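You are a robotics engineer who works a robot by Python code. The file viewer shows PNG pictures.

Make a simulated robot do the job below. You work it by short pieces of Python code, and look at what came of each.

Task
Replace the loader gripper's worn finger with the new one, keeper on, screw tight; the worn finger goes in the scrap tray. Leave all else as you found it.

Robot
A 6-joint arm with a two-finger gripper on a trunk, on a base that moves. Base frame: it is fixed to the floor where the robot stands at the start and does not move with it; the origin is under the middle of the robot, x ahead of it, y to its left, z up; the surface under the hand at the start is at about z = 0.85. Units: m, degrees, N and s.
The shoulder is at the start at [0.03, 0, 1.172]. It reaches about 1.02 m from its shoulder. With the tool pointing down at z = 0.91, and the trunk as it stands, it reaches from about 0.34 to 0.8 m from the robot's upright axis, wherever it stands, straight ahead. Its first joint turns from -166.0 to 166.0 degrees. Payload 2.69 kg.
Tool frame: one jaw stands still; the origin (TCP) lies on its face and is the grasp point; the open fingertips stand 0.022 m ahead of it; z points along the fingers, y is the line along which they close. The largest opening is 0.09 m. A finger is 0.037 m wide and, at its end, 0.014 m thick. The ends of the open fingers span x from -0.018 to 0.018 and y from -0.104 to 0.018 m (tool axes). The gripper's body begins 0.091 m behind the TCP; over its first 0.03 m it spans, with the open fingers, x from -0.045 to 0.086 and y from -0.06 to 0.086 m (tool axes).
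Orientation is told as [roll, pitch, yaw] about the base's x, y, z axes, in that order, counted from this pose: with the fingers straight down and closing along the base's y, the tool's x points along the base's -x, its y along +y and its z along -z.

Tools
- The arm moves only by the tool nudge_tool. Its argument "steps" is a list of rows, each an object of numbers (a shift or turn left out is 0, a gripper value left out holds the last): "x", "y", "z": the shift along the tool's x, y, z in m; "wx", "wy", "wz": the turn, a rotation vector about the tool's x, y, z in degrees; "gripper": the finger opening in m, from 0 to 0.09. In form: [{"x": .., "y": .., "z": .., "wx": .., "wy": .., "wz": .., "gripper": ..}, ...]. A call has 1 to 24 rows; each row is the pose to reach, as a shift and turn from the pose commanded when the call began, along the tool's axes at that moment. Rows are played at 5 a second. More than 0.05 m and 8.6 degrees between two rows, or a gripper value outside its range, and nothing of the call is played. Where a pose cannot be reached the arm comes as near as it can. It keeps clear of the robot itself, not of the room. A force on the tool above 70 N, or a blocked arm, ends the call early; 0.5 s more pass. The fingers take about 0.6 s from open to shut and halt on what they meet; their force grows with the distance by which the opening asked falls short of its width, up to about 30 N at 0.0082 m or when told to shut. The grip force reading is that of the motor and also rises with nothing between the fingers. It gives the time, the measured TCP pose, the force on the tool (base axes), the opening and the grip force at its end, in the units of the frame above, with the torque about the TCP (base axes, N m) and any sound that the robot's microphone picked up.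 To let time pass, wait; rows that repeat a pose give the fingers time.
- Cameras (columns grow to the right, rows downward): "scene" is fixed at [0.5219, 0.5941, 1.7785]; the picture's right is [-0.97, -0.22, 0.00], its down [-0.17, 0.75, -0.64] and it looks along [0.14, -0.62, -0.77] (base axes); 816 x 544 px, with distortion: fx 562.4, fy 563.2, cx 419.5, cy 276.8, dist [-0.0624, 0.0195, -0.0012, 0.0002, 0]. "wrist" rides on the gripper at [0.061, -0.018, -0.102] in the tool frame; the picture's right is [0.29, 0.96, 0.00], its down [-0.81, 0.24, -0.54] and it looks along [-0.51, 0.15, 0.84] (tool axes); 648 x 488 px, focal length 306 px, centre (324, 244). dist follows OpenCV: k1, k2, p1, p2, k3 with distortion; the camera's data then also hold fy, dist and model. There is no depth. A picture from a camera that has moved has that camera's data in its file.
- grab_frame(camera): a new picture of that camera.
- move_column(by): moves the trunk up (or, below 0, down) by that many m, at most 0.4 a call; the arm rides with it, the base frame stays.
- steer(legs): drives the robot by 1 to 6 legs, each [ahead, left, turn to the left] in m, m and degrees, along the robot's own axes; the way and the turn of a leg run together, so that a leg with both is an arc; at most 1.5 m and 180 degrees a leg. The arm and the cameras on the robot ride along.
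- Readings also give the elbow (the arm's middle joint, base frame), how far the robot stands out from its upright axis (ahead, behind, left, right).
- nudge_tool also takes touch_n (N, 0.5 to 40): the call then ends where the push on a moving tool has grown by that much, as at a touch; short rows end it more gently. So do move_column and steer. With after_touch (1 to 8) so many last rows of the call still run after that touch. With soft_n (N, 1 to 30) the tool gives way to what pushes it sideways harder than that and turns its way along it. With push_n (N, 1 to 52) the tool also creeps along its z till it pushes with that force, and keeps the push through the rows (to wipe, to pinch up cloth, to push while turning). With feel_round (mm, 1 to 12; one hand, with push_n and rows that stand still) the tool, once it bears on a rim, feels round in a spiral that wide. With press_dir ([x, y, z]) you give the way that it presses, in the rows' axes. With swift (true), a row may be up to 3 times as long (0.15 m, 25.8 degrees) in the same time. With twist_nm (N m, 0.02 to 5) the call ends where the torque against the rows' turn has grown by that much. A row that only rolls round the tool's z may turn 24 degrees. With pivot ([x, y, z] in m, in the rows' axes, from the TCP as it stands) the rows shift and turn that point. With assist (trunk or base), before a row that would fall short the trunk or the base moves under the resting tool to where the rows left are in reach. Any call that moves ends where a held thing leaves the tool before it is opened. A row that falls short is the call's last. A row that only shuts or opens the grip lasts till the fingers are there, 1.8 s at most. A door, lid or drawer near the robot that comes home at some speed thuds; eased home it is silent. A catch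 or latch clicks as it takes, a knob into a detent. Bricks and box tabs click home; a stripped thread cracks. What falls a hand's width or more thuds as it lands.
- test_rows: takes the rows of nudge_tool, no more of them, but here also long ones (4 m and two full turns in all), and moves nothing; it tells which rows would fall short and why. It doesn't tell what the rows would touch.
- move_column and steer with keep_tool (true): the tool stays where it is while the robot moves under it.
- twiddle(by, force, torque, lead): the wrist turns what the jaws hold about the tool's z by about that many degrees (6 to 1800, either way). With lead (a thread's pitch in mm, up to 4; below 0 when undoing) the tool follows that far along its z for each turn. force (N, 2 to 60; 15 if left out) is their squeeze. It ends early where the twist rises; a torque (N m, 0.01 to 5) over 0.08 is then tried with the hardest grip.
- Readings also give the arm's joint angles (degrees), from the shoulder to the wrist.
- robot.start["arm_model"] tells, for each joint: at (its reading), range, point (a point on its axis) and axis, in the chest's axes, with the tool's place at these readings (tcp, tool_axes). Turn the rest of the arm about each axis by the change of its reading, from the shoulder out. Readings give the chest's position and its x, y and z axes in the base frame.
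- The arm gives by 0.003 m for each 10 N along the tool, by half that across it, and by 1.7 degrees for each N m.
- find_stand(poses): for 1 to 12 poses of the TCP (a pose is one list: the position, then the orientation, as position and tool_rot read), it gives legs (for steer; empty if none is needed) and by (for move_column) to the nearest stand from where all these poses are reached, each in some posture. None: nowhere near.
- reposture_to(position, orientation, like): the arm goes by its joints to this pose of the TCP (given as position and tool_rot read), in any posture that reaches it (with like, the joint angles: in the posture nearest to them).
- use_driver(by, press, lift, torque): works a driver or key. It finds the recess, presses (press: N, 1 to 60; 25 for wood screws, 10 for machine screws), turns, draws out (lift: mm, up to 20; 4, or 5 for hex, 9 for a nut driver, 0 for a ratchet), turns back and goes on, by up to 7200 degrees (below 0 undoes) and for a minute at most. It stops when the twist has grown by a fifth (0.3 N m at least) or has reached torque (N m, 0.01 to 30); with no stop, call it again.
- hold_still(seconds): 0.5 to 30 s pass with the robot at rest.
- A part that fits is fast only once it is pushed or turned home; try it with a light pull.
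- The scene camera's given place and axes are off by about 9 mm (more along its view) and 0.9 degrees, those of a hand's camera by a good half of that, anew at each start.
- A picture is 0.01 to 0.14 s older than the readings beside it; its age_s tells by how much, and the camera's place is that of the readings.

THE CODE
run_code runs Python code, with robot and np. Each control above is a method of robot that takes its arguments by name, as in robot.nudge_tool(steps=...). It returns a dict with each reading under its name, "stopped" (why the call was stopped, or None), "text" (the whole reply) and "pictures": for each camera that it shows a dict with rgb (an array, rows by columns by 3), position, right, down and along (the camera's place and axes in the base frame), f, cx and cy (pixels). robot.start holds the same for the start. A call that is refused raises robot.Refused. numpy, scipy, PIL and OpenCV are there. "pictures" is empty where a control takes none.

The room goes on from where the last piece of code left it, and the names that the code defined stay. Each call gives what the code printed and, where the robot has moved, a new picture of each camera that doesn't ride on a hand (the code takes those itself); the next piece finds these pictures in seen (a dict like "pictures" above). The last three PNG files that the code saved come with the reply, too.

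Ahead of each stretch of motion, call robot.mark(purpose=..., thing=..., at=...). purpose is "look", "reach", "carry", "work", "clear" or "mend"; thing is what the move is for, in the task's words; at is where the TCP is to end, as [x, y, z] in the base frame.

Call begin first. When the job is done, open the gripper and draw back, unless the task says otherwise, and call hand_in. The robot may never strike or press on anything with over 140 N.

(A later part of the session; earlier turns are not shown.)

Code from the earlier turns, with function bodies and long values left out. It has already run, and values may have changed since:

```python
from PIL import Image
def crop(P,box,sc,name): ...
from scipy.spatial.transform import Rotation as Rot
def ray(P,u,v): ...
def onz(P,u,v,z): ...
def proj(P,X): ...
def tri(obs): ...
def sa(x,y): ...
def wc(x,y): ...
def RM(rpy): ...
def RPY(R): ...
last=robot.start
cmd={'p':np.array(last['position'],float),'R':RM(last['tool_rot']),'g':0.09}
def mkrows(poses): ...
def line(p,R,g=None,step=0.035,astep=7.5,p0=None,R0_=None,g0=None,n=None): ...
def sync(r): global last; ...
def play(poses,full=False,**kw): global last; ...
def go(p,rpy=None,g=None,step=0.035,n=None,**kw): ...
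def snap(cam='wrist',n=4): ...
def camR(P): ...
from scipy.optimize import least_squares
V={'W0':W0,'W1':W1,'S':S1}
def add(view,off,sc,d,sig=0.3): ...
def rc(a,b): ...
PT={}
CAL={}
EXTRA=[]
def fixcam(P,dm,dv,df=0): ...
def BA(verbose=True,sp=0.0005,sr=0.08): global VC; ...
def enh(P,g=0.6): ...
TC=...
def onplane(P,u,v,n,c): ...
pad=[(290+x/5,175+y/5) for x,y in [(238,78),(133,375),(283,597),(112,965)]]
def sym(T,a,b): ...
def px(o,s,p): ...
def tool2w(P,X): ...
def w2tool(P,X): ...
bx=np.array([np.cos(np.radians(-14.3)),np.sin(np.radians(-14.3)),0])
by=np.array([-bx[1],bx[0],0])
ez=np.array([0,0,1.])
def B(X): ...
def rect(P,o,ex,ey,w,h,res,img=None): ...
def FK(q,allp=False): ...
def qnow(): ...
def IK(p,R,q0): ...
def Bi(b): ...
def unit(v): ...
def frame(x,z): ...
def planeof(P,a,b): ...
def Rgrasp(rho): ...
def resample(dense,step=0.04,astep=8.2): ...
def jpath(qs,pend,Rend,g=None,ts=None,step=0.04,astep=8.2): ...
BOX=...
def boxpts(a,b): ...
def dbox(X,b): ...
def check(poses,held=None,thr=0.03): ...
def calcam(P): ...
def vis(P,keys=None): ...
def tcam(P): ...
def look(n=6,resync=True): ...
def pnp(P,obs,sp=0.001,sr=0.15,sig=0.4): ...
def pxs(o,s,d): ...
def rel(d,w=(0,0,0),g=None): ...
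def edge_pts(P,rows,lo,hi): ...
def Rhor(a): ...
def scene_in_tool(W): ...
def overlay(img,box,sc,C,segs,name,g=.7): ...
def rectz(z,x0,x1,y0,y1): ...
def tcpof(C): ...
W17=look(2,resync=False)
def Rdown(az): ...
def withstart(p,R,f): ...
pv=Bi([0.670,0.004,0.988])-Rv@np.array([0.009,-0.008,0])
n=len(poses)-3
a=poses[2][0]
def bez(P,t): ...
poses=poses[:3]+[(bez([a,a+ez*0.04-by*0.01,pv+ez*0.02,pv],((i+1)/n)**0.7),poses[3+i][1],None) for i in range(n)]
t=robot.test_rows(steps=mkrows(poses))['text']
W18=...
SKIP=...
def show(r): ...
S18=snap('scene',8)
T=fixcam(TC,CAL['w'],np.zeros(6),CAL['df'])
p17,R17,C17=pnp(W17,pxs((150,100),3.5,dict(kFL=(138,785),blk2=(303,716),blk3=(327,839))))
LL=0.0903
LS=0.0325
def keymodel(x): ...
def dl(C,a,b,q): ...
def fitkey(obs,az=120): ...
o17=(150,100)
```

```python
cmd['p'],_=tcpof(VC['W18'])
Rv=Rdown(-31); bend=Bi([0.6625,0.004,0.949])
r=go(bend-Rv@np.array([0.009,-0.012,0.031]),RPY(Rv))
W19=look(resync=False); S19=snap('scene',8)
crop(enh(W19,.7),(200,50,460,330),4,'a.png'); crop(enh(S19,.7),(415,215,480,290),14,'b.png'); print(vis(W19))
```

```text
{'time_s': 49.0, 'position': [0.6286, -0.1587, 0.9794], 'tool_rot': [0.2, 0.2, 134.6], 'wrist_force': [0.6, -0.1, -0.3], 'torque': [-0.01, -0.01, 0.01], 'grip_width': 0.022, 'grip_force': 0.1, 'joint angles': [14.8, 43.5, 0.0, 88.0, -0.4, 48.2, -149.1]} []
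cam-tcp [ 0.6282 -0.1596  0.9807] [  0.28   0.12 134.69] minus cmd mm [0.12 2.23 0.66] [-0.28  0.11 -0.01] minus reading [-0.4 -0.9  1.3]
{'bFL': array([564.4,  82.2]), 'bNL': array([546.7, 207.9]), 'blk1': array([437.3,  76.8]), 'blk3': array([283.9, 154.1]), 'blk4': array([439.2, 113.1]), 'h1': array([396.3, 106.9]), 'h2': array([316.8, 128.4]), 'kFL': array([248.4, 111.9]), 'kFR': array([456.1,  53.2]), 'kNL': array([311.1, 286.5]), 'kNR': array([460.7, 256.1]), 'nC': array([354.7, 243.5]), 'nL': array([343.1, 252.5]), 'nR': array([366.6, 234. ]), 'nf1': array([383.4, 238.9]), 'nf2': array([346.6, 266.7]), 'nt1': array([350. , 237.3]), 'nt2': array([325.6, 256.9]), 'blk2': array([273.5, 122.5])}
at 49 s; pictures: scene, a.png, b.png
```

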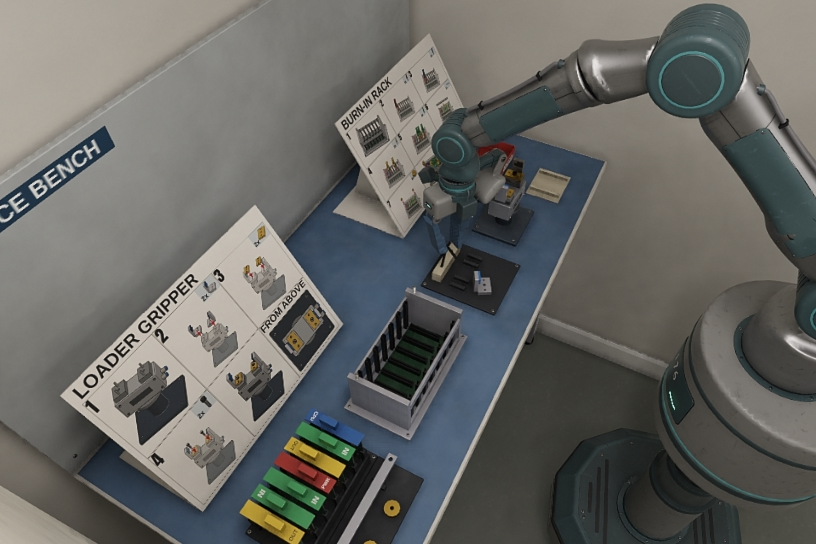

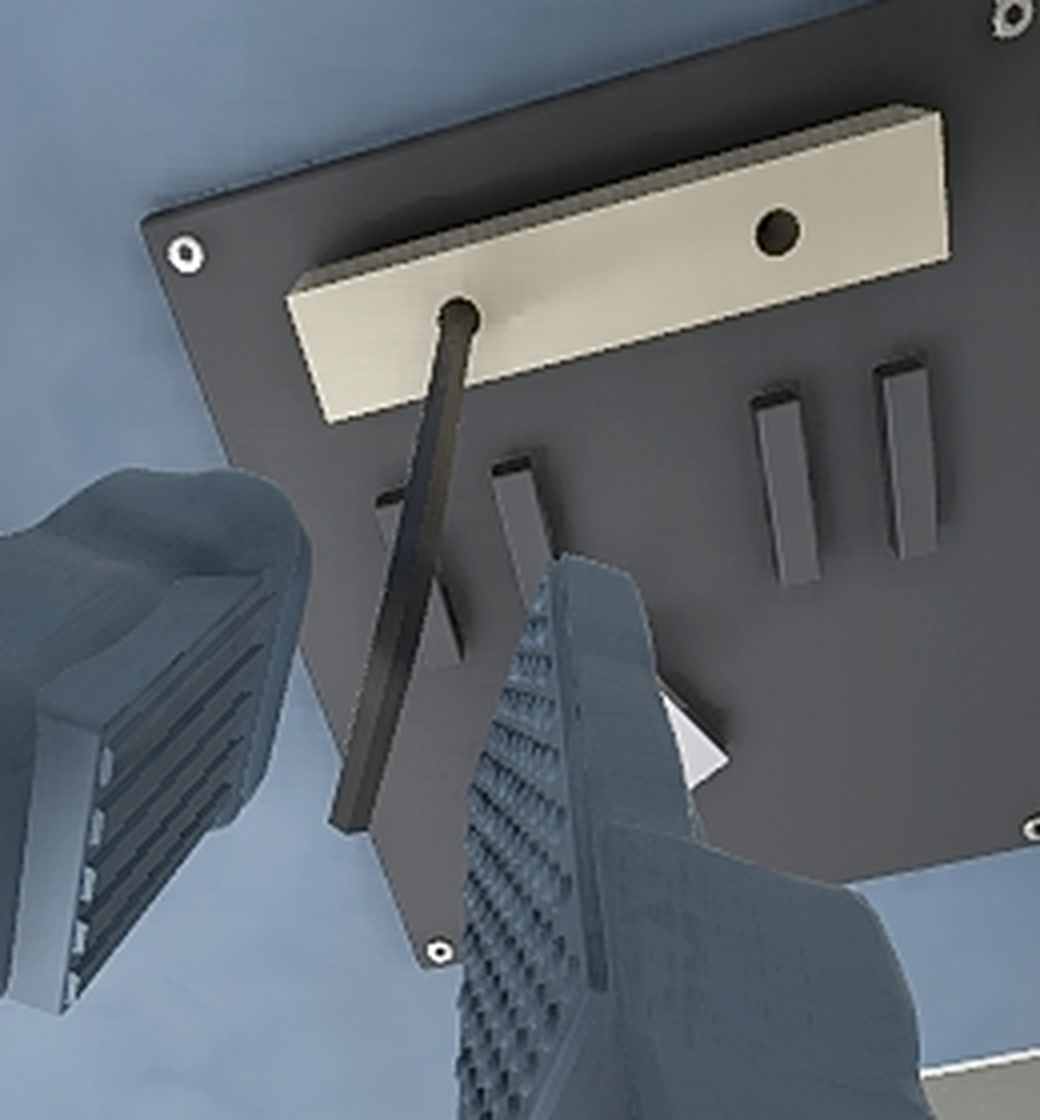

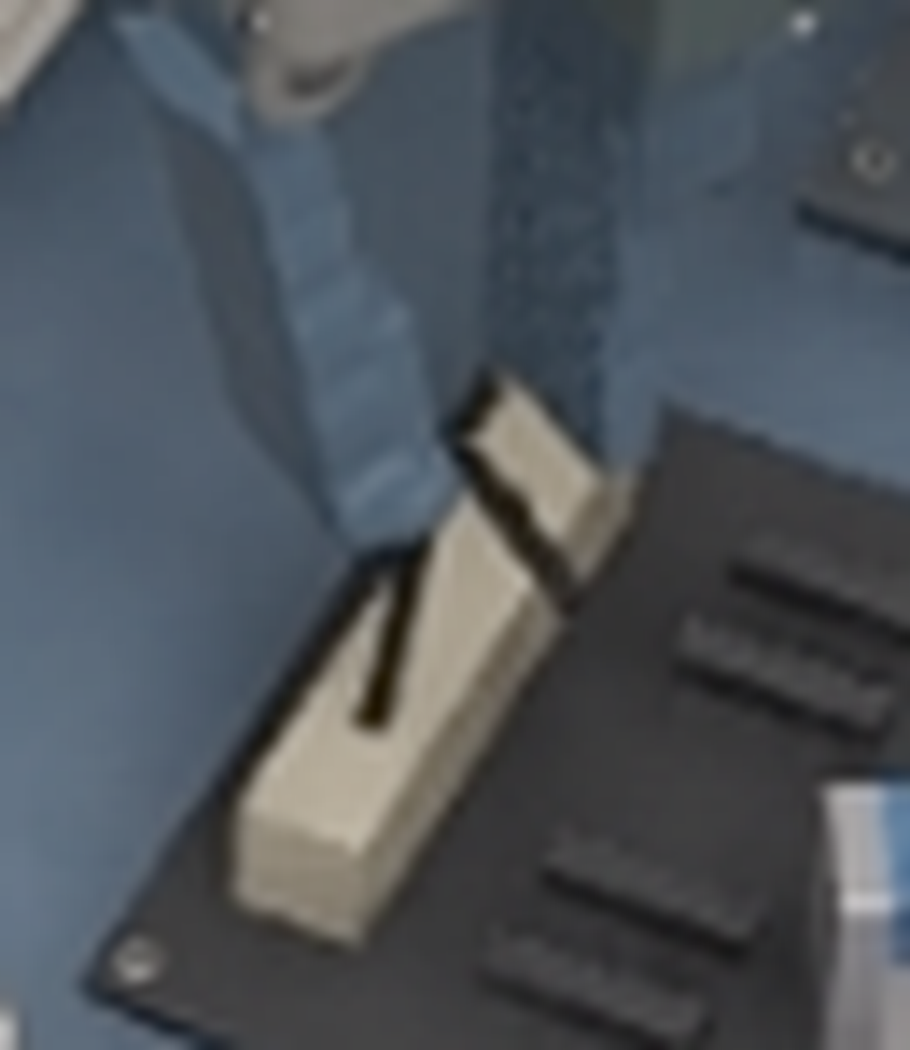

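```python
V['W19']=W19; o=(200,50);s=4
add('W19',o,s,dict(blk1=(942,112),blk4=(949,259),h1=(777,231),blk2=(286,297),blk3=(329,423),kNL=(440,951),kFL=(185,253),kFR=(1014,15),nf1=(729,760)))
BA(['scr','h2'],sp=0.0008,sr=0.1)
T=fixcam(TC,CAL['w'],np.zeros(6),CAL['df']); print(T['position'])
C=VC['W19']
xk=fitkey([(VC['S'],'long',px((415,215),14,(374,715)),.5),(VC['S'],'long',px((415,215),14,(431,490)),.5),(VC['S'],'short',px((415,215),14,(477,472)),.5),(VC['S'],'short',px((415,215),14,(556,588)),.5),(VC['W18'],'long',px((260,0),4.5,(255,645)),.4),(VC['W18'],'long',px((260,0),4.5,(303,870)),.4),(C,'long',px(o,s,(455,340)),.4),(C,'long',px(o,s,(430,480)),.4),(C,'short',px(o,s,(395,650)),.4),(C,'end',px(o,s,(351,822)),.4)],150)
print(B(onz(VC['W4'],*px((140,60),5.5,(510,228)),0.8575)),B(PT['kshort']),B(PT['ktip']),B(PT['kbend']))
```

```text
cost 56.80634906391123 n 246 wrist [-0.5219 -0.5863  2.7986] [ 0.6409 -0.0794  0.1112] sd [0.5128 0.5685 0.8005] df -0.06597397534227735
scene [-0.3631  6.1478 -6.3765] [-0.055  -0.0307  0.0775]
W0 [ 0.18 -0.06  0.62] [-0.02  0.01  0.07]
W1 [ 0.07  0.59 -0.35] [-0.02 -0.   -0.05]
W2 [-0.03 -0.39  0.34] [ 0.04 -0.03 -0.02]
W3 [-0.47  0.03  0.65] [-0.    0.02 -0.01]
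W4 [ 0.71  0.32 -0.85] [ 0.04 -0.07  0.1 ]
W14 [0.32 0.02 0.17] [ 0.04 -0.01  0.  ]
W18 [-1.    0.05 -0.15] [0.01 0.   0.03]
W19 [-0.   -0.76 -0.52] [-0.08 -0.01 -0.07]
  res W1 blk3 [ 0.2955 -0.7166]
  res W1 wkc1 [ 0.0232 -0.798 ]
scr [ 0.5331 -0.3838  0.9787] [0.7 0.5 1.5]
h2 [ 0.6508 -0.1663  0.8787] [0.6 0.5 0.8]
[ 0.0599 -0.0186 -0.0998]
lean [-9.7616  6.125 ] off [-0.0002  0.0002] depth 0.009925475874910427 az 150.5309966693946 [-0.4  0.4 -4.  -1.7  1.1  0.6  0.4  0.   1.   0.4  0.8  0.1 -0.7 -0.2
  0.  -0.7] [array([ 0.6732, -0.0012,  0.8689]), array([0.6581, 0.0083, 0.9575]), array([0.6304, 0.0239, 0.951 ])]
[ 0.573  -0.4323  0.8575] [ 0.573  -0.4322  0.8573] [ 0.5396 -0.3404  0.8661] [ 0.542  -0.4315  0.8661]
at 49 s; pictures: none, as the robot has not moved
```

```python
def fitkey(obs,az=120,d0=0.012,ds=0.01):
    def f(x):
        t,b,e=keymodel(x); r=[x[2]/0.0005,x[3]/0.0005,(x[4]-d0)/ds,x[0]/.3,x[1]/.3]
        for C,kind,q,sg in obs:
            if kind=='long': r.append(dl(C,t,b,q)/sg)
            elif kind=='short': r.append(dl(C,b,e,q)/sg)
            else: r+=list((proj(C,e)-q)/sg)
        return np.array(r)
    s=least_squares(f,[0,0,0,0,d0,np.radians(az)],x_scale=[.01,.01,1e-3,1e-3,1e-3,.05]); x=s.x; sd=np.sqrt(np.diag(np.linalg.inv(s.jac.T@s.jac)))
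    print('lean',np.degrees(x[:2]),'off',x[2:4],'depth',x[4],'az',np.degrees(x[5]),s.fun.round(1),[B(v) for v in keymodel(x)],'sd',sd); return x
ob=[(VC['S'],'long',px((415,215),14,(374,715)),.5),(VC['S'],'long',px((415,215),14,(431,490)),.5),(VC['S'],'short',px((415,215),14,(477,472)),.5),(VC['S'],'short',px((415,215),14,(556,588)),.5),(VC['W18'],'long',px((260,0),4.5,(255,645)),.4),(VC['W18'],'long',px((260,0),4.5,(303,870)),.4),(C,'long',px(o,s,(455,340)),.4),(C,'long',px(o,s,(430,480)),.4),(C,'short',px(o,s,(395,650)),.4),(C,'end',px(o,s,(351,822)),.4)]
ob17=[(C17,'long',px(o17,3.5,(501,745)),.5),(C17,'long',px(o17,3.5,(591,350)),.5),(C17,'short',px(o17,3.5,(520,260)),.5),(C17,'end',px(o17,3.5,(303,266)),.5)]
xk=fitkey(ob,150); fitkey(ob+ob17,150); fitkey(ob17,120)
print(W17['age_s'])
crop(enh(W19,.45),(270,115,340,270),7,'a.png')
```

```text
lean [-9.7215  6.1106] off [-0.      0.0001] depth 0.009517407027179988 az 150.45089477886262 [-0.   0.2 -0.2 -0.6  0.4  0.7  0.6  0.2  1.2  0.1  0.4  0.2 -0.5  0.
 -0.2 -0.2] [array([ 0.6733, -0.0013,  0.8693]), array([0.6583, 0.0082, 0.9579]), array([0.6305, 0.0238, 0.9515])] sd [0.0083 0.0068 0.0003 0.0003 0.0005 0.0082]
lean [-9.8386  7.4275] off [-0.0011  0.0012] depth 0.0033384063137816664 az 125.93739946329252 [ -2.3   2.3  -0.9  -0.6   0.4  -0.1   0.   -2.7 -10.7   1.   -1.9  -2.
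  -7.2  -1.8 -83.7   1.8  -0.5 -14.4 -10.3  41.9  24.8] [array([0.6712, 0.0004, 0.8754]), array([0.656 , 0.0118, 0.9637]), array([0.6377, 0.0378, 0.9571])] sd [0.0038 0.0034 0.0003 0.0002 0.0002 0.0049]
lean [1.8736 3.9339] off [0.0002 0.0004] depth 0.01970624604618648 az 103.65545796221788 [ 0.4  0.7  0.8  0.1  0.2 -0.4 -0.  -0.  -0.   0. ] [array([ 0.6713, -0.0013,  0.859 ]), array([0.6742, 0.0048, 0.949 ]), array([0.6665, 0.0363, 0.9471])] sd [0.0124 0.0047 0.0005 0.0003 0.0005 0.0162]
0.028
at 49 s; pictures: a.png
```

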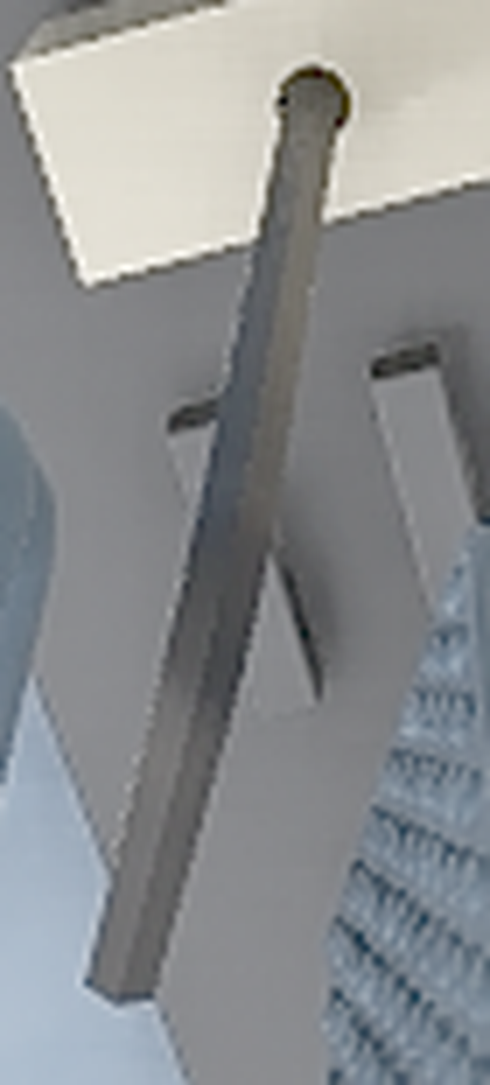

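```python
t,b,e=keymodel(xk); Rk=frame(b-e,t-b)
p19,R19=tcpof(VC['W19']); print(p19-cmd['p']); cmd['p']=(p19+cmd['p'])/2
pk=b-Rk@np.array([0.009,-0.003,0.003])
a=pk+Rk@np.array([0,0.005,-0.008])
poses=line(a,Rk,0.018,n=3)+[(pk+Rk@np.array([0,0.002,-0.001]),Rk,0.018),(pk,Rk,0.018),(pk,Rk,0.018),(pk,Rk,0.0)]
robot.mark(purpose='reach',thing="hex key",at=pk.tolist())
r=play(poses)
W20=look(resync=False); S20=snap('scene',8)
crop(enh(W20,.6),(200,50,460,330),4,'a.png'); crop(enh(S20,.7),(415,215,480,290),14,'b.png')
```

```text
[0.0002 0.0014 0.0001]
{'time_s': 50.6, 'position': [0.6299, -0.1483, 0.9567], 'tool_rot': [0.6, 11.2, 136.2], 'wrist_force': [0.3, -0.9, 0.2], 'torque': [-0.03, 0.04, -0.01], 'grip_width': 0.0051, 'grip_force': 28.6, 'joint angles': [11.4, 41.6, 0.0, 97.1, -12.3, 32.6, -137.6]} ['mean force: [0.11, -0.1, 0.22]']
cam-tcp [ 0.6312 -0.1506  0.9584] [  0.69  11.21 136.25] minus cmd mm [ 0.12 -0.33 -0.64] [-0.03  0.19 -0.03] minus reading [ 1.3 -2.3  1.7]
at 51 s; pictures: scene, a.png, b.png
```

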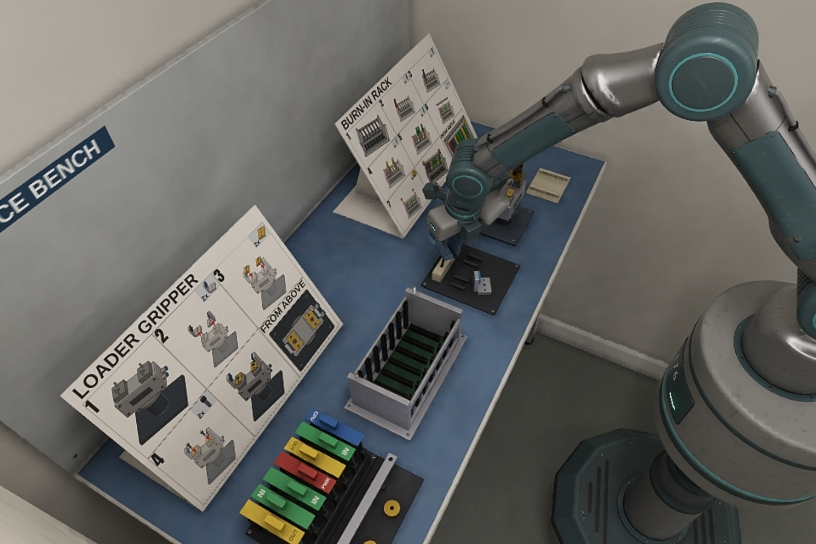

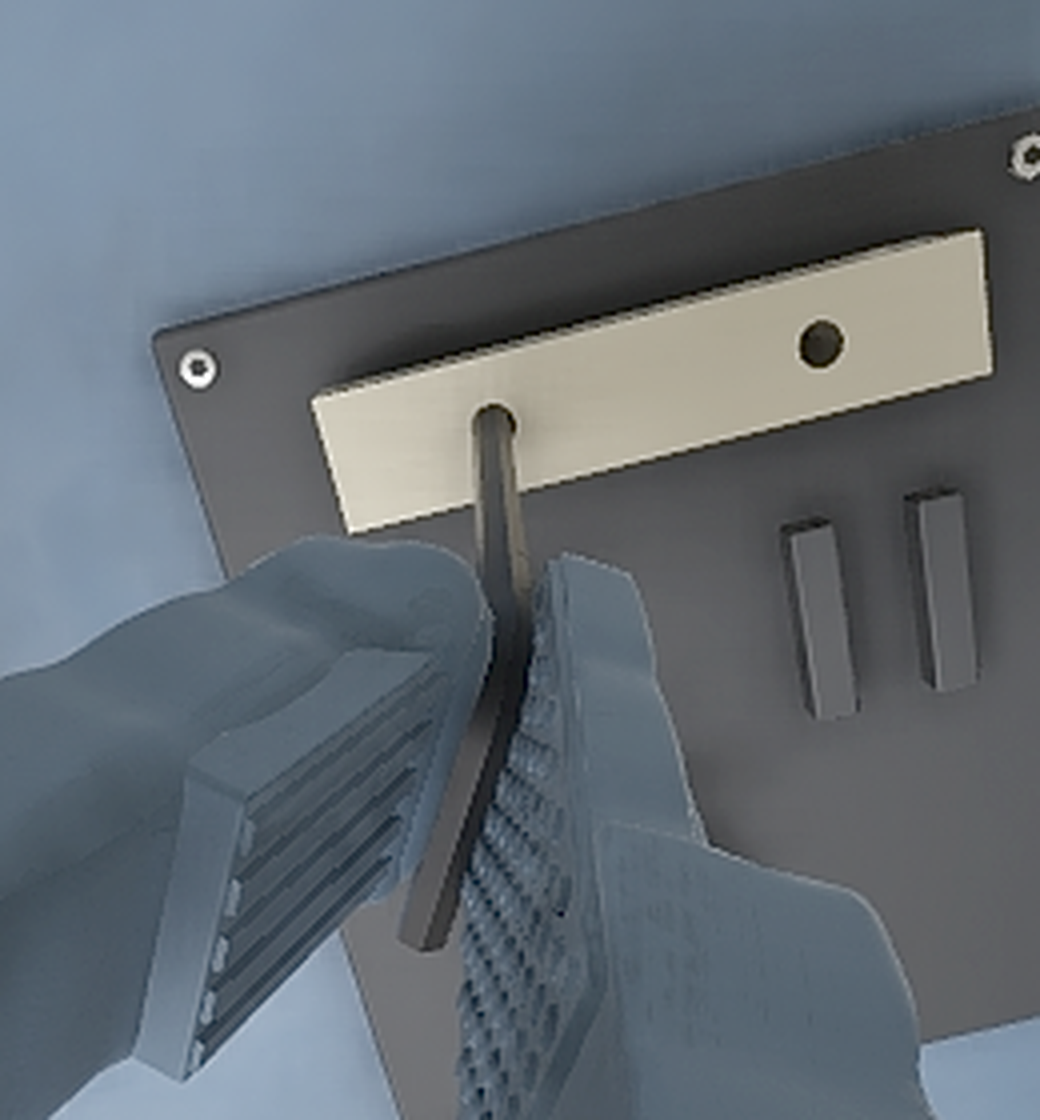

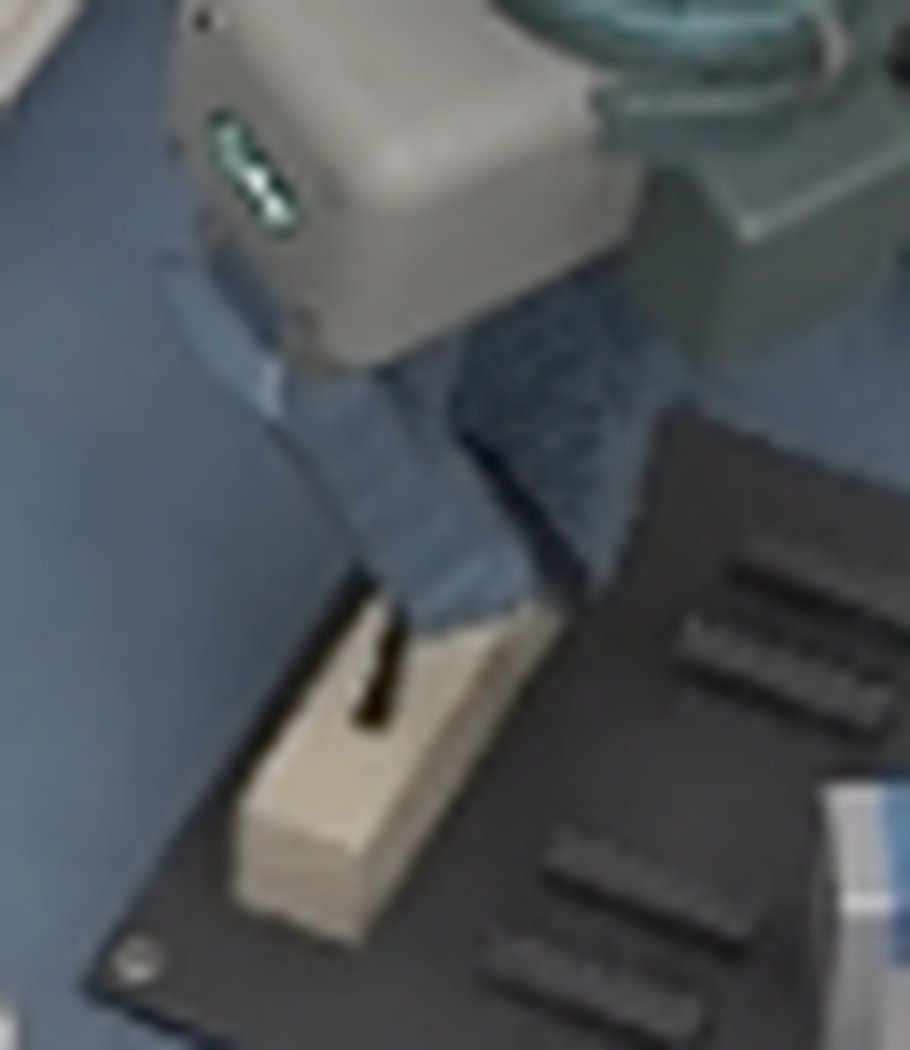

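```python
p20,R20,C20=pnp(W20,pxs(o,s,dict(blk1=(980,231),blk4=(993,373),h1=(821,343),blk2=(311,401),blk3=(349,533),kFL=(198,368),kFR=(1032,156))))
hT=R20.T@(onz(C20,*px(o,s,(494,427)),PT['h2'][2])-p20); eT=onplane(T,*px(o,s,(423,935)),[1,0,0],hT[0]-LS)
print(hT,eT,[R20.T@(v-p20) for v in keymodel(xk)],p20-cmd['p'])
def topview(C,c,half,res,g=0.5,img=None):
    n=int(2*half/res); return rect(C,np.array(c)+bx*half+by*half,-by,-bx,n,n,res,enh(C['rgb'] if img is None else img,g))   # up = +bx, left = +by
Image.fromarray(np.hstack([topview(VC['W2'],PT['scr'],0.008,0.00003,.45),topview(VC['W1'],PT['scr'],0.008,0.00003,.45)])).save('a.png')
```

```text
pnp shift mm [-1.03  0.08  0.08] [-0.    0.05 -0.05] res px [ 0.3 -0.3 -0.3  0.1 -0.2  0.2  0.  -0.2  0.2  0.3 -0.  -0.2  0.1  0. ] 
 tcp [ 0.63   -0.1505  0.9585] [  0.72  11.17 136.21]
[ 0.01   -0.004   0.0834] [-0.0225 -0.0022  0.003 ] [array([ 0.0099, -0.0042,  0.0929]), array([ 0.0097, -0.0039,  0.0026]), array([-0.0228, -0.0038,  0.0026])] [-0.001  -0.0002 -0.0005]
at 51 s; pictures: a.png
```

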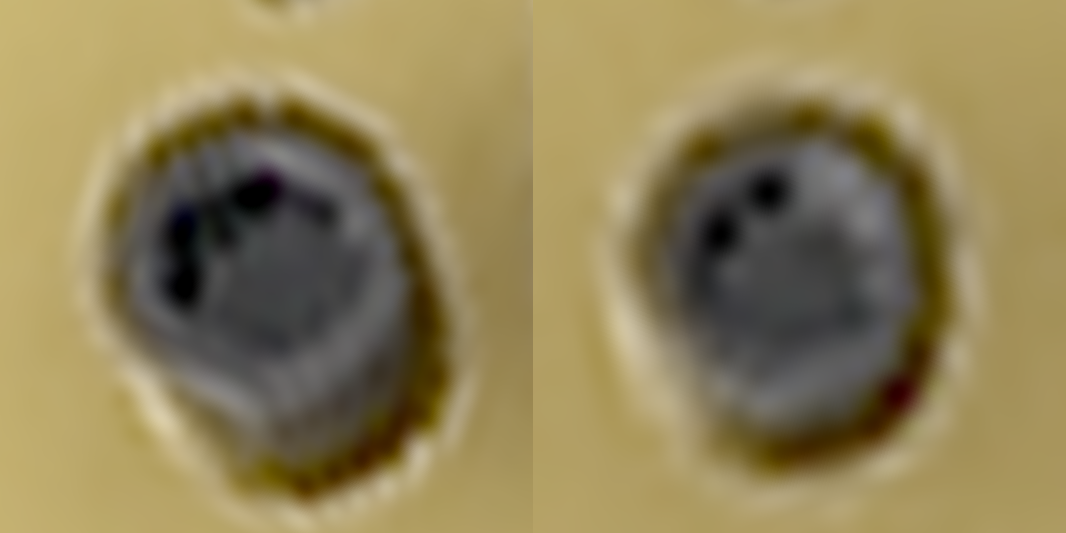

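```python
cmd['p']=p20.copy()
tipK=np.array([0.010,-0.0035,0.093]); heldK=[tipK,tipK-[0,0,.04]]
Rs=Rdown(-177); ps=PT['scr']+ez*0.007-Rs@tipK
def cpath(ctrl,Rend,g=None,r0=0.0,r1=1.0,step=0.035,astep=8.2,Rstart=None,w=None):
    Ra=cmd['R'] if Rstart is None else Rstart
    if w is None: w=Rot.from_matrix(Ra.T@Rend).as_rotvec()
    dense=[(bez(ctrl,t),Ra@Rot.from_rotvec(w*np.clip((t-r0)/(r1-r0),0,1)).as_matrix()) for t in np.linspace(0,1,600)]
    return [(p,R,g) for p,R in resample(dense,step,astep)]
pre=[rel((0,0,-0.006)),rel((0,0,-0.02))]
a=pre[-1][0]
poses=pre+cpath([a,np.r_[a[:2],1.16],ps+ez*0.085,ps],Rs,r1=0.95)
BOX.pop('key')
check(poses,heldK,0.02)
for p,R,g in poses: print(B(p+R@tipK))
t=robot.test_rows(steps=mkrows(poses))['text'];print(t)
```

```text
21 rows; end q [ 37.  40.  78.   0.  62. -25.] {('held', 'kit'): (0.015, 0), ('held', 'block'): (0.0, 0), ('held', 'loader'): (0.0, 20)}
[ 0.6724 -0.0011  0.8752]
[0.6701 0.0003 0.8889]
[ 0.6685 -0.0038  0.9156]
[ 0.6664 -0.0111  0.9388]
[ 0.6636 -0.0214  0.9601]
[ 0.6605 -0.0338  0.9781]
[ 0.6568 -0.0486  0.9942]
[ 0.653  -0.0644  1.0073]
[ 0.6488 -0.082   1.0185]
[ 0.6445 -0.0997  1.0271]
[ 0.6401 -0.1183  1.0337]
[ 0.6359 -0.1363  1.038 ]
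[ 0.6316 -0.1545  1.0403]
[ 0.6277 -0.1713  1.0407]
[ 0.6239 -0.1875  1.039 ]
[ 0.6206 -0.2017  1.0357]
[ 0.6176 -0.2144  1.0304]
[ 0.6152 -0.2245  1.0237]
[ 0.6133 -0.2324  1.015 ]
[ 0.612  -0.2372  1.0048]
[ 0.6114 -0.2402  0.9857]
every row is in reach
at 51 s; pictures: scene
```

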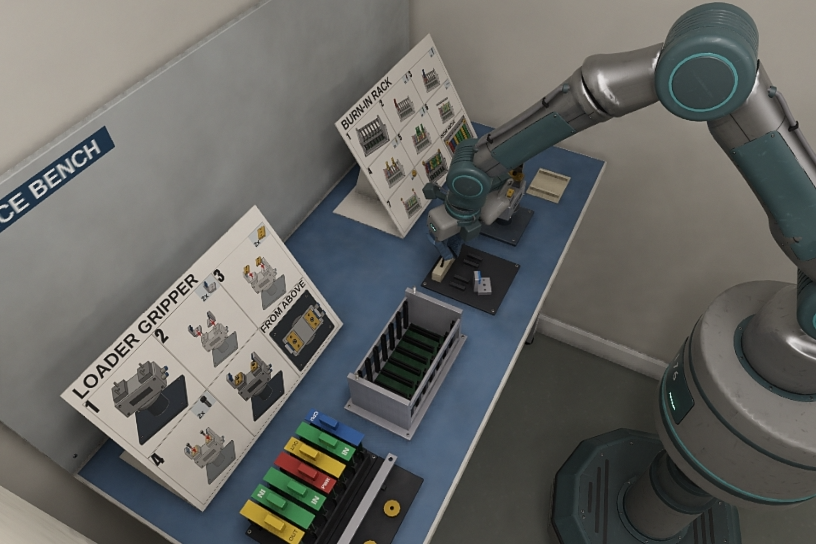

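```python
poses=[rel((0,0,-0.004)),rel((0,0,-0.011))]+poses[1:-1]+[(ps+ez*0.006,Rs,None),(ps,Rs,None)]
robot.mark(purpose='carry',thing="hex key",at=ps.tolist())
r=play(poses)
W21=look(resync=False); S21=snap('scene',8)
crop(enh(W21,.8),(0,0,648,488),2,'a.png'); crop(enh(W21,.6),(270,115,380,205),10,'b.png'); crop(enh(S21,.7),(490,115,545,195),12,'c.png')
```

```text
{'time_s': 55.5, 'position': [0.5438, -0.3793, 1.0782], 'tool_rot': [-0.3, -0.3, -11.5], 'wrist_force': [0.1, -0.4, -0.2], 'torque': [0.01, 0.0, 0.0], 'grip_width': 0.0051, 'grip_force': 28.6, 'joint angles': [36.4, 38.8, 0.0, 79.6, -0.1, 61.1, -24.9]} []
cam-tcp [ 0.5443 -0.3807  1.0791] [ -0.21  -0.21 -11.52] minus cmd mm [0.72 1.64 0.3 ] [-0.25 -0.16 -0.22] minus reading [ 0.5 -1.4  0.9]
at 56 s; pictures: scene, a.png, b.png, c.png
```

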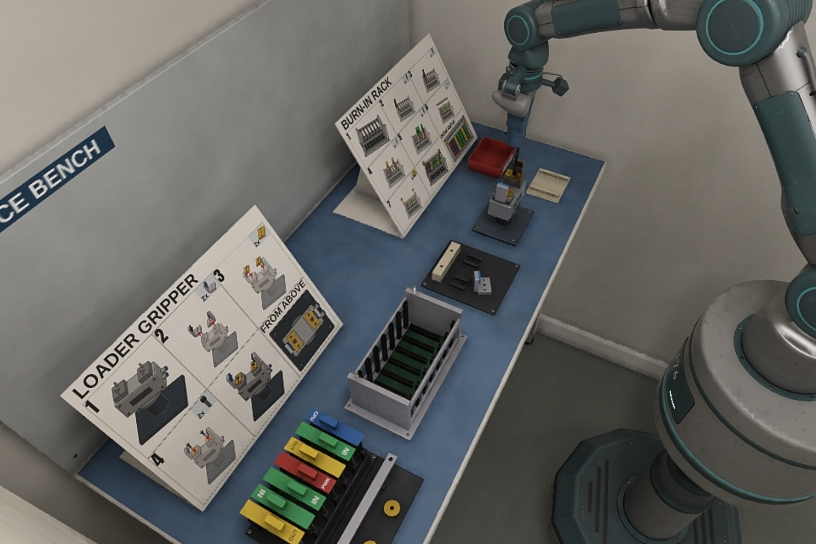

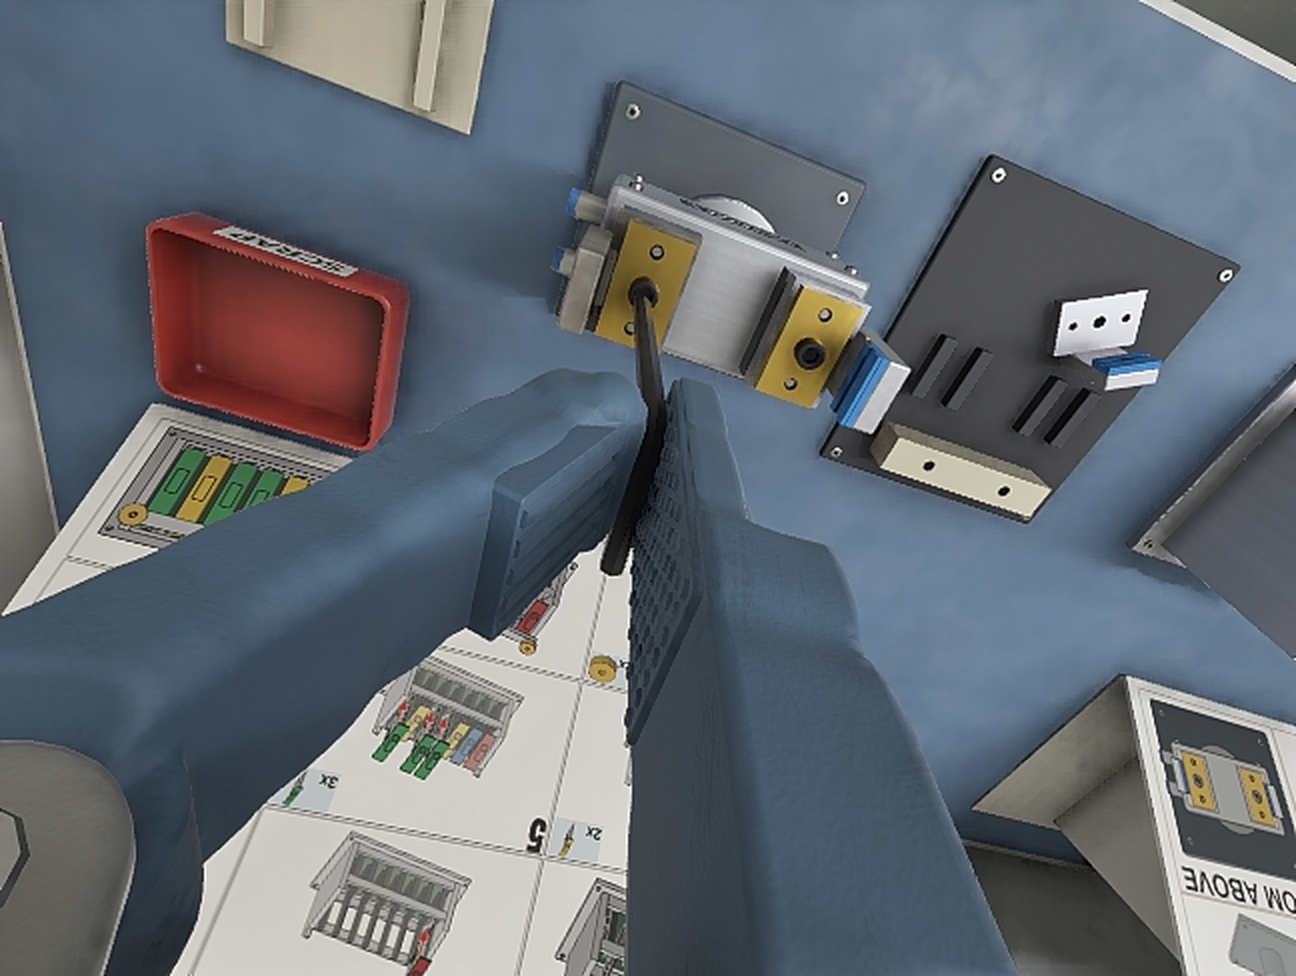

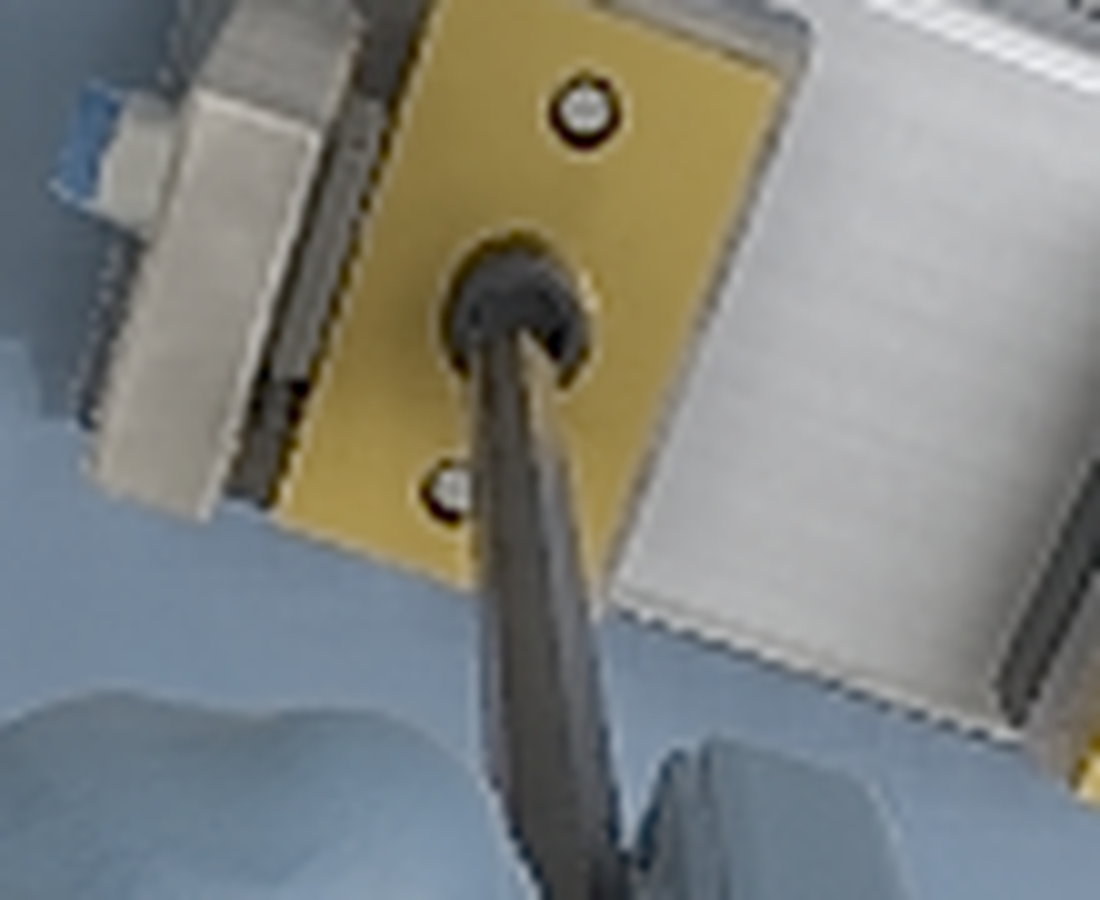

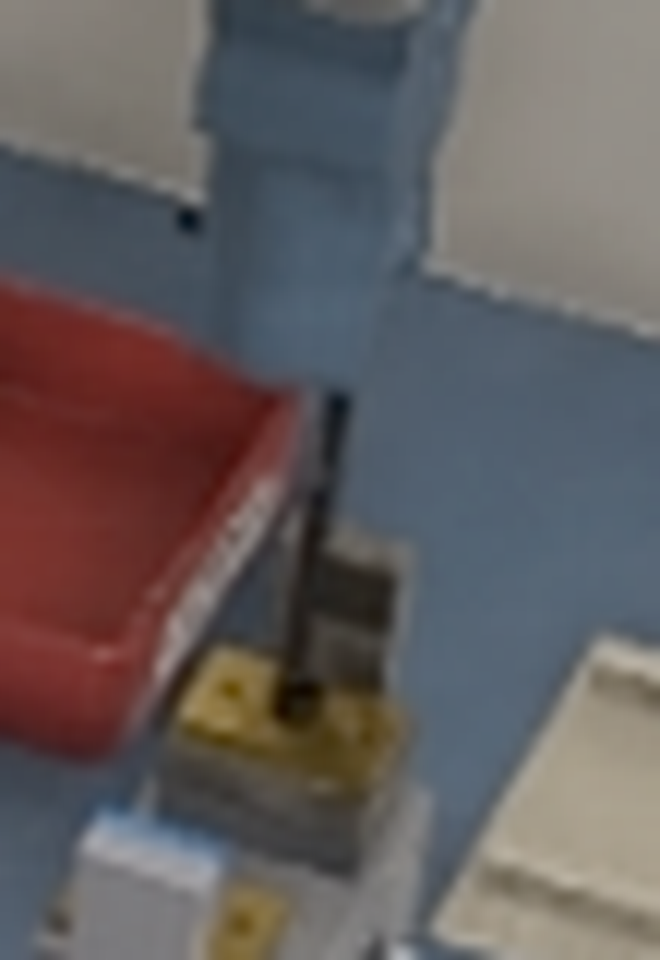

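```python
V['W21']=W21; o=(270,115);s=10
add('W21',o,s,dict(wkN=(586,112),wkF=(453,491),wkc2=(787,78),wkc4=(276,517),wt1=(84,484),wt2=(195,90)))
add('W21',(0,0),2,dict(bNR=(632.5,111.5),bNL=(842.5,198.5),kNR=(998.5,175),kNL=(1226.5,275),kFR=(836.5,452),h1=(929,465.5),h2=(1004.5,491),nC=(1099.5,322),nR=(1073,326.5),nL=(1126,317.5),gkN=(825,315.5),rest2=(471,134)),0.5)
EXTRA.append(lambda X,x:((X('wkN')+X('wkF'))/2+ez*0.006-X('scr'))/0.0004)
BA(['scr','wkN','wkF','wkc1','wkc2','wkc3','wkc4','wt1','wt2'],sp=0.0008,sr=0.1)
T=fixcam(TC,CAL['w'],np.zeros(6),CAL['df'])
p21,R21=tcpof(VC['W21'])
c=onplane(T,*px(o,s,(522,330)),[0,0,1],0.093); print('corner',c,'mid',onplane(T,*px(o,s,(513,373)),[0,0,1],0.093))
print('screw in tool',R21.T@(PT['scr']-p21),'down',R21.T@-ez,p21-cmd['p'])
for q in [(515,400),(537,600),(553,750)]: print(onplane(T,*px(o,s,q),[1,0,0],0.010))
print((proj(VC['S'],p21+R21@tipK)-[490,115])*12,(proj(VC['S'],p21+R21@(tipK-[0,0,.06]))-[490,115])*12)
```

```text
cost 66.67929358290795 n 285 wrist [-0.4221 -0.5032  2.8064] [ 0.656  -0.0787  0.098 ] sd [0.4952 0.5579 0.805 ] df -0.11763093864866224
scene [-0.0734  5.9939 -6.6494] [-0.0579 -0.0429  0.0826]
W0 [ 0.24 -0.11  0.57] [-0.03  0.01  0.07]
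W1 [ 0.11  0.32 -0.36] [ 0.   -0.   -0.06]
W2 [-0.06 -0.57  0.39] [ 0.04 -0.03 -0.03]
W3 [-0.54 -0.01  0.64] [-0.01  0.02 -0.02]
W4 [ 0.76  0.24 -0.88] [ 0.04 -0.07  0.09]
W14 [0.37 0.05 0.2 ] [ 0.04 -0.02  0.  ]
W18 [-0.98  0.02 -0.16] [0.01 0.   0.02]
W19 [-0.01 -0.75 -0.54] [-0.08 -0.   -0.07]
W21 [-0.06  0.55  0.  ] [-0.01 -0.    0.02]
  res W1 blk3 [ 0.3141 -0.7322]
  res W1 wkc1 [ 0.0253 -0.7801]
  res W1 wkc4 [ 0.0409 -1.682 ]
scr [ 0.5329 -0.3839  0.9795] [0.5 0.5 0.9]
wkN [ 0.5205 -0.3805  0.9736] [0.4 0.4 0.8]
wkF [ 0.5457 -0.387   0.9736] [0.5 0.4 0.8]
wkc1 [ 0.5121 -0.3898  0.9736] [0.5 0.5 0.8]
wkc2 [ 0.5174 -0.3682  0.9737] [0.4 0.4 0.8]
wkc3 [ 0.5543 -0.3778  0.9736] [0.5 0.5 0.8]
wkc4 [ 0.5488 -0.399   0.9736] [0.6 0.5 0.8]
wt1 [ 0.5388 -0.4085  1.0005] [0.5 0.5 1. ]
wt2 [ 0.5163 -0.4026  1.0006] [0.5 0.5 1. ]
corner [ 0.0123 -0.0055  0.093 ] mid [ 0.0096 -0.0053  0.093 ]
screw in tool [ 0.0108 -0.0056  0.0996] down [0.0037 0.0038 1.    ] [0.0007 0.0022 0.0003]
[ 0.01   -0.0052  0.0857]
[ 0.01   -0.0038  0.0508]
[ 0.01   -0.003   0.0311]
[296.4137 663.1214] [340.1569 396.5496]
at 56 s; pictures: none, as the robot has not moved
```

```python
cmd['p']=p21.copy(); cmd['R']=rc(R21,0)
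tipK=np.array([0.0095,-0.0054,0.093]); kT=unit(tipK-np.array([0.010,-0.0022,0.003]))
def align(a,b): 
    c=np.cross(a,b); return Rot.from_rotvec(c/max(np.linalg.norm(c),1e-12)*np.arctan2(np.linalg.norm(c),a@b)).as_matrix()
def Rkey(az): return Rdown(az)@align(kT,ez)
SC=PT['scr'].copy()
def kp(az,h,dxy=(0,0,0)): R=Rkey(az); return (SC+np.array(dxy)+ez*h-R@tipK,R,None)
robot.mark(purpose='work',thing="screw",at=kp(-177,-0.004)[0].tolist())
r=play([kp(-177,h) for h in (0.005,0.003,0.0015,0.0005,-0.0005,-0.0015,-0.0025,-0.0035,-0.0045,-0.0055,-0.0065)],touch_n=3)
W22=look(resync=False); crop(enh(W22,.6),(270,115,380,205),10,'b.png')
print('tip height over head',(W22['p']+W22['R']@tipK-SC))
```

```text
{'time_s': 56.8, 'position': [0.5426, -0.383, 1.0735], 'tool_rot': [2.2, 0.4, -10.9], 'wrist_force': [0.1, -0.5, -0.3], 'torque': [-0.01, 0.01, -0.04], 'grip_width': 0.0051, 'grip_force': 28.4, 'joint angles': [37.4, 40.2, 0.0, 77.6, 2.0, 63.2, -27.4]} ["stopped in row 4: the force on the tool changed by as much as was asked; the commanded pose now lies on the row's line, as far along as the tool got"]
cam-tcp [ 0.5434 -0.3852  1.0749] [  2.15   0.44 -10.92] minus cmd mm [ 0.84 -2.18  1.4 ] [-0.04  0.05 -0.02] minus reading [ 0.8 -2.2  1.4]
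tip height over head [ 0.0001 -0.0012  0.0024]
at 57 s; pictures: scene, b.png
```

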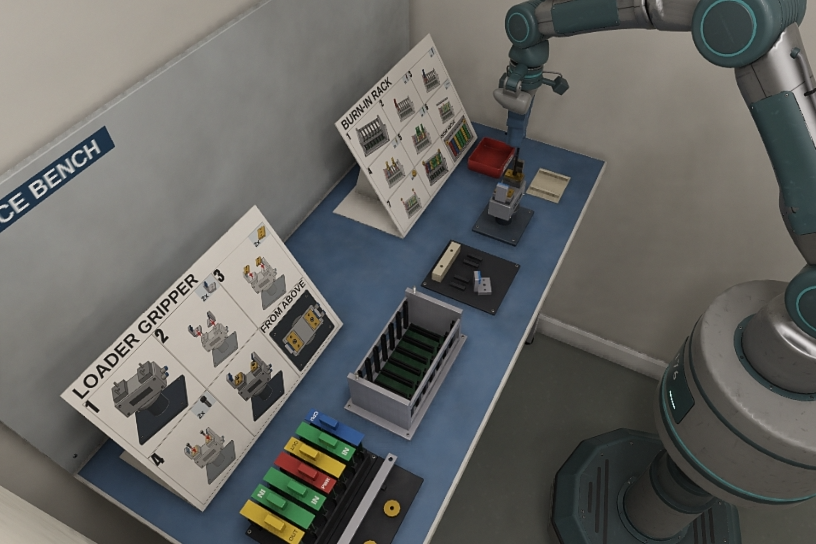

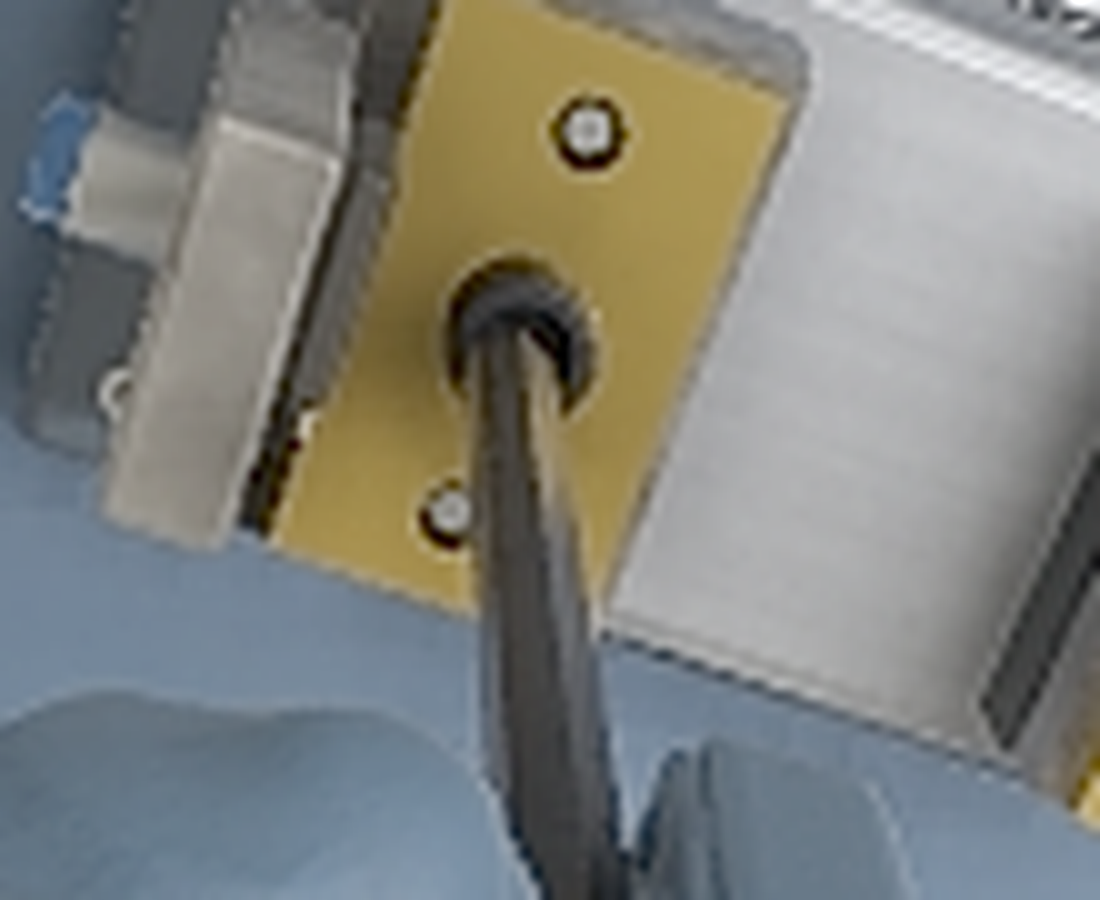

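```python
p22,R22,C22=pnp(W22,pxs(o,s,dict(wkN=(589,133),wkF=(450,514),wkc2=(790,101),wt1=(103,518),wt2=(221,117))))
print(R22.T@(SC-p22), p22+R22@tipK-SC,(proj(C22,SC)-o)*s,(proj(T,tipK)-o)*s)
def ring(c,r,n,a0=0,e1=bx,e2=by): P=[np.array(c)+r*(np.cos(a)*np.array(e1)+np.sin(a)*np.array(e2)) for a in np.radians(a0+np.arange(n)*360/n)]; return list(zip(P,P[1:]+P[:1]))
segs=ring(SC,0.005,24)+ring(p22+R22@tipK,0.00289,6,0,R22[:,0],R22[:,1])
overlay(W22,(305,135,340,170),28,C22,segs,'a.png',.45); crop(enh(W22,.45),(305,135,340,170),28,'b.png')
```

```text
pnp shift mm [0.24 0.23 0.68] [ 0.09 -0.06 -0.01] res px [ 0.2  0.1  0.4  0.3  0.  -0.  -0.3 -0.3 -0.2 -0. ] 
 tcp [ 0.5438 -0.3848  1.0757] [  2.25   0.39 -10.93]
[ 0.0102 -0.0049  0.0962] [ 0.0006 -0.0007  0.0031] [520.9809 352.1259] [510.4646 374.3033]
at 57 s; pictures: a.png, b.png
```

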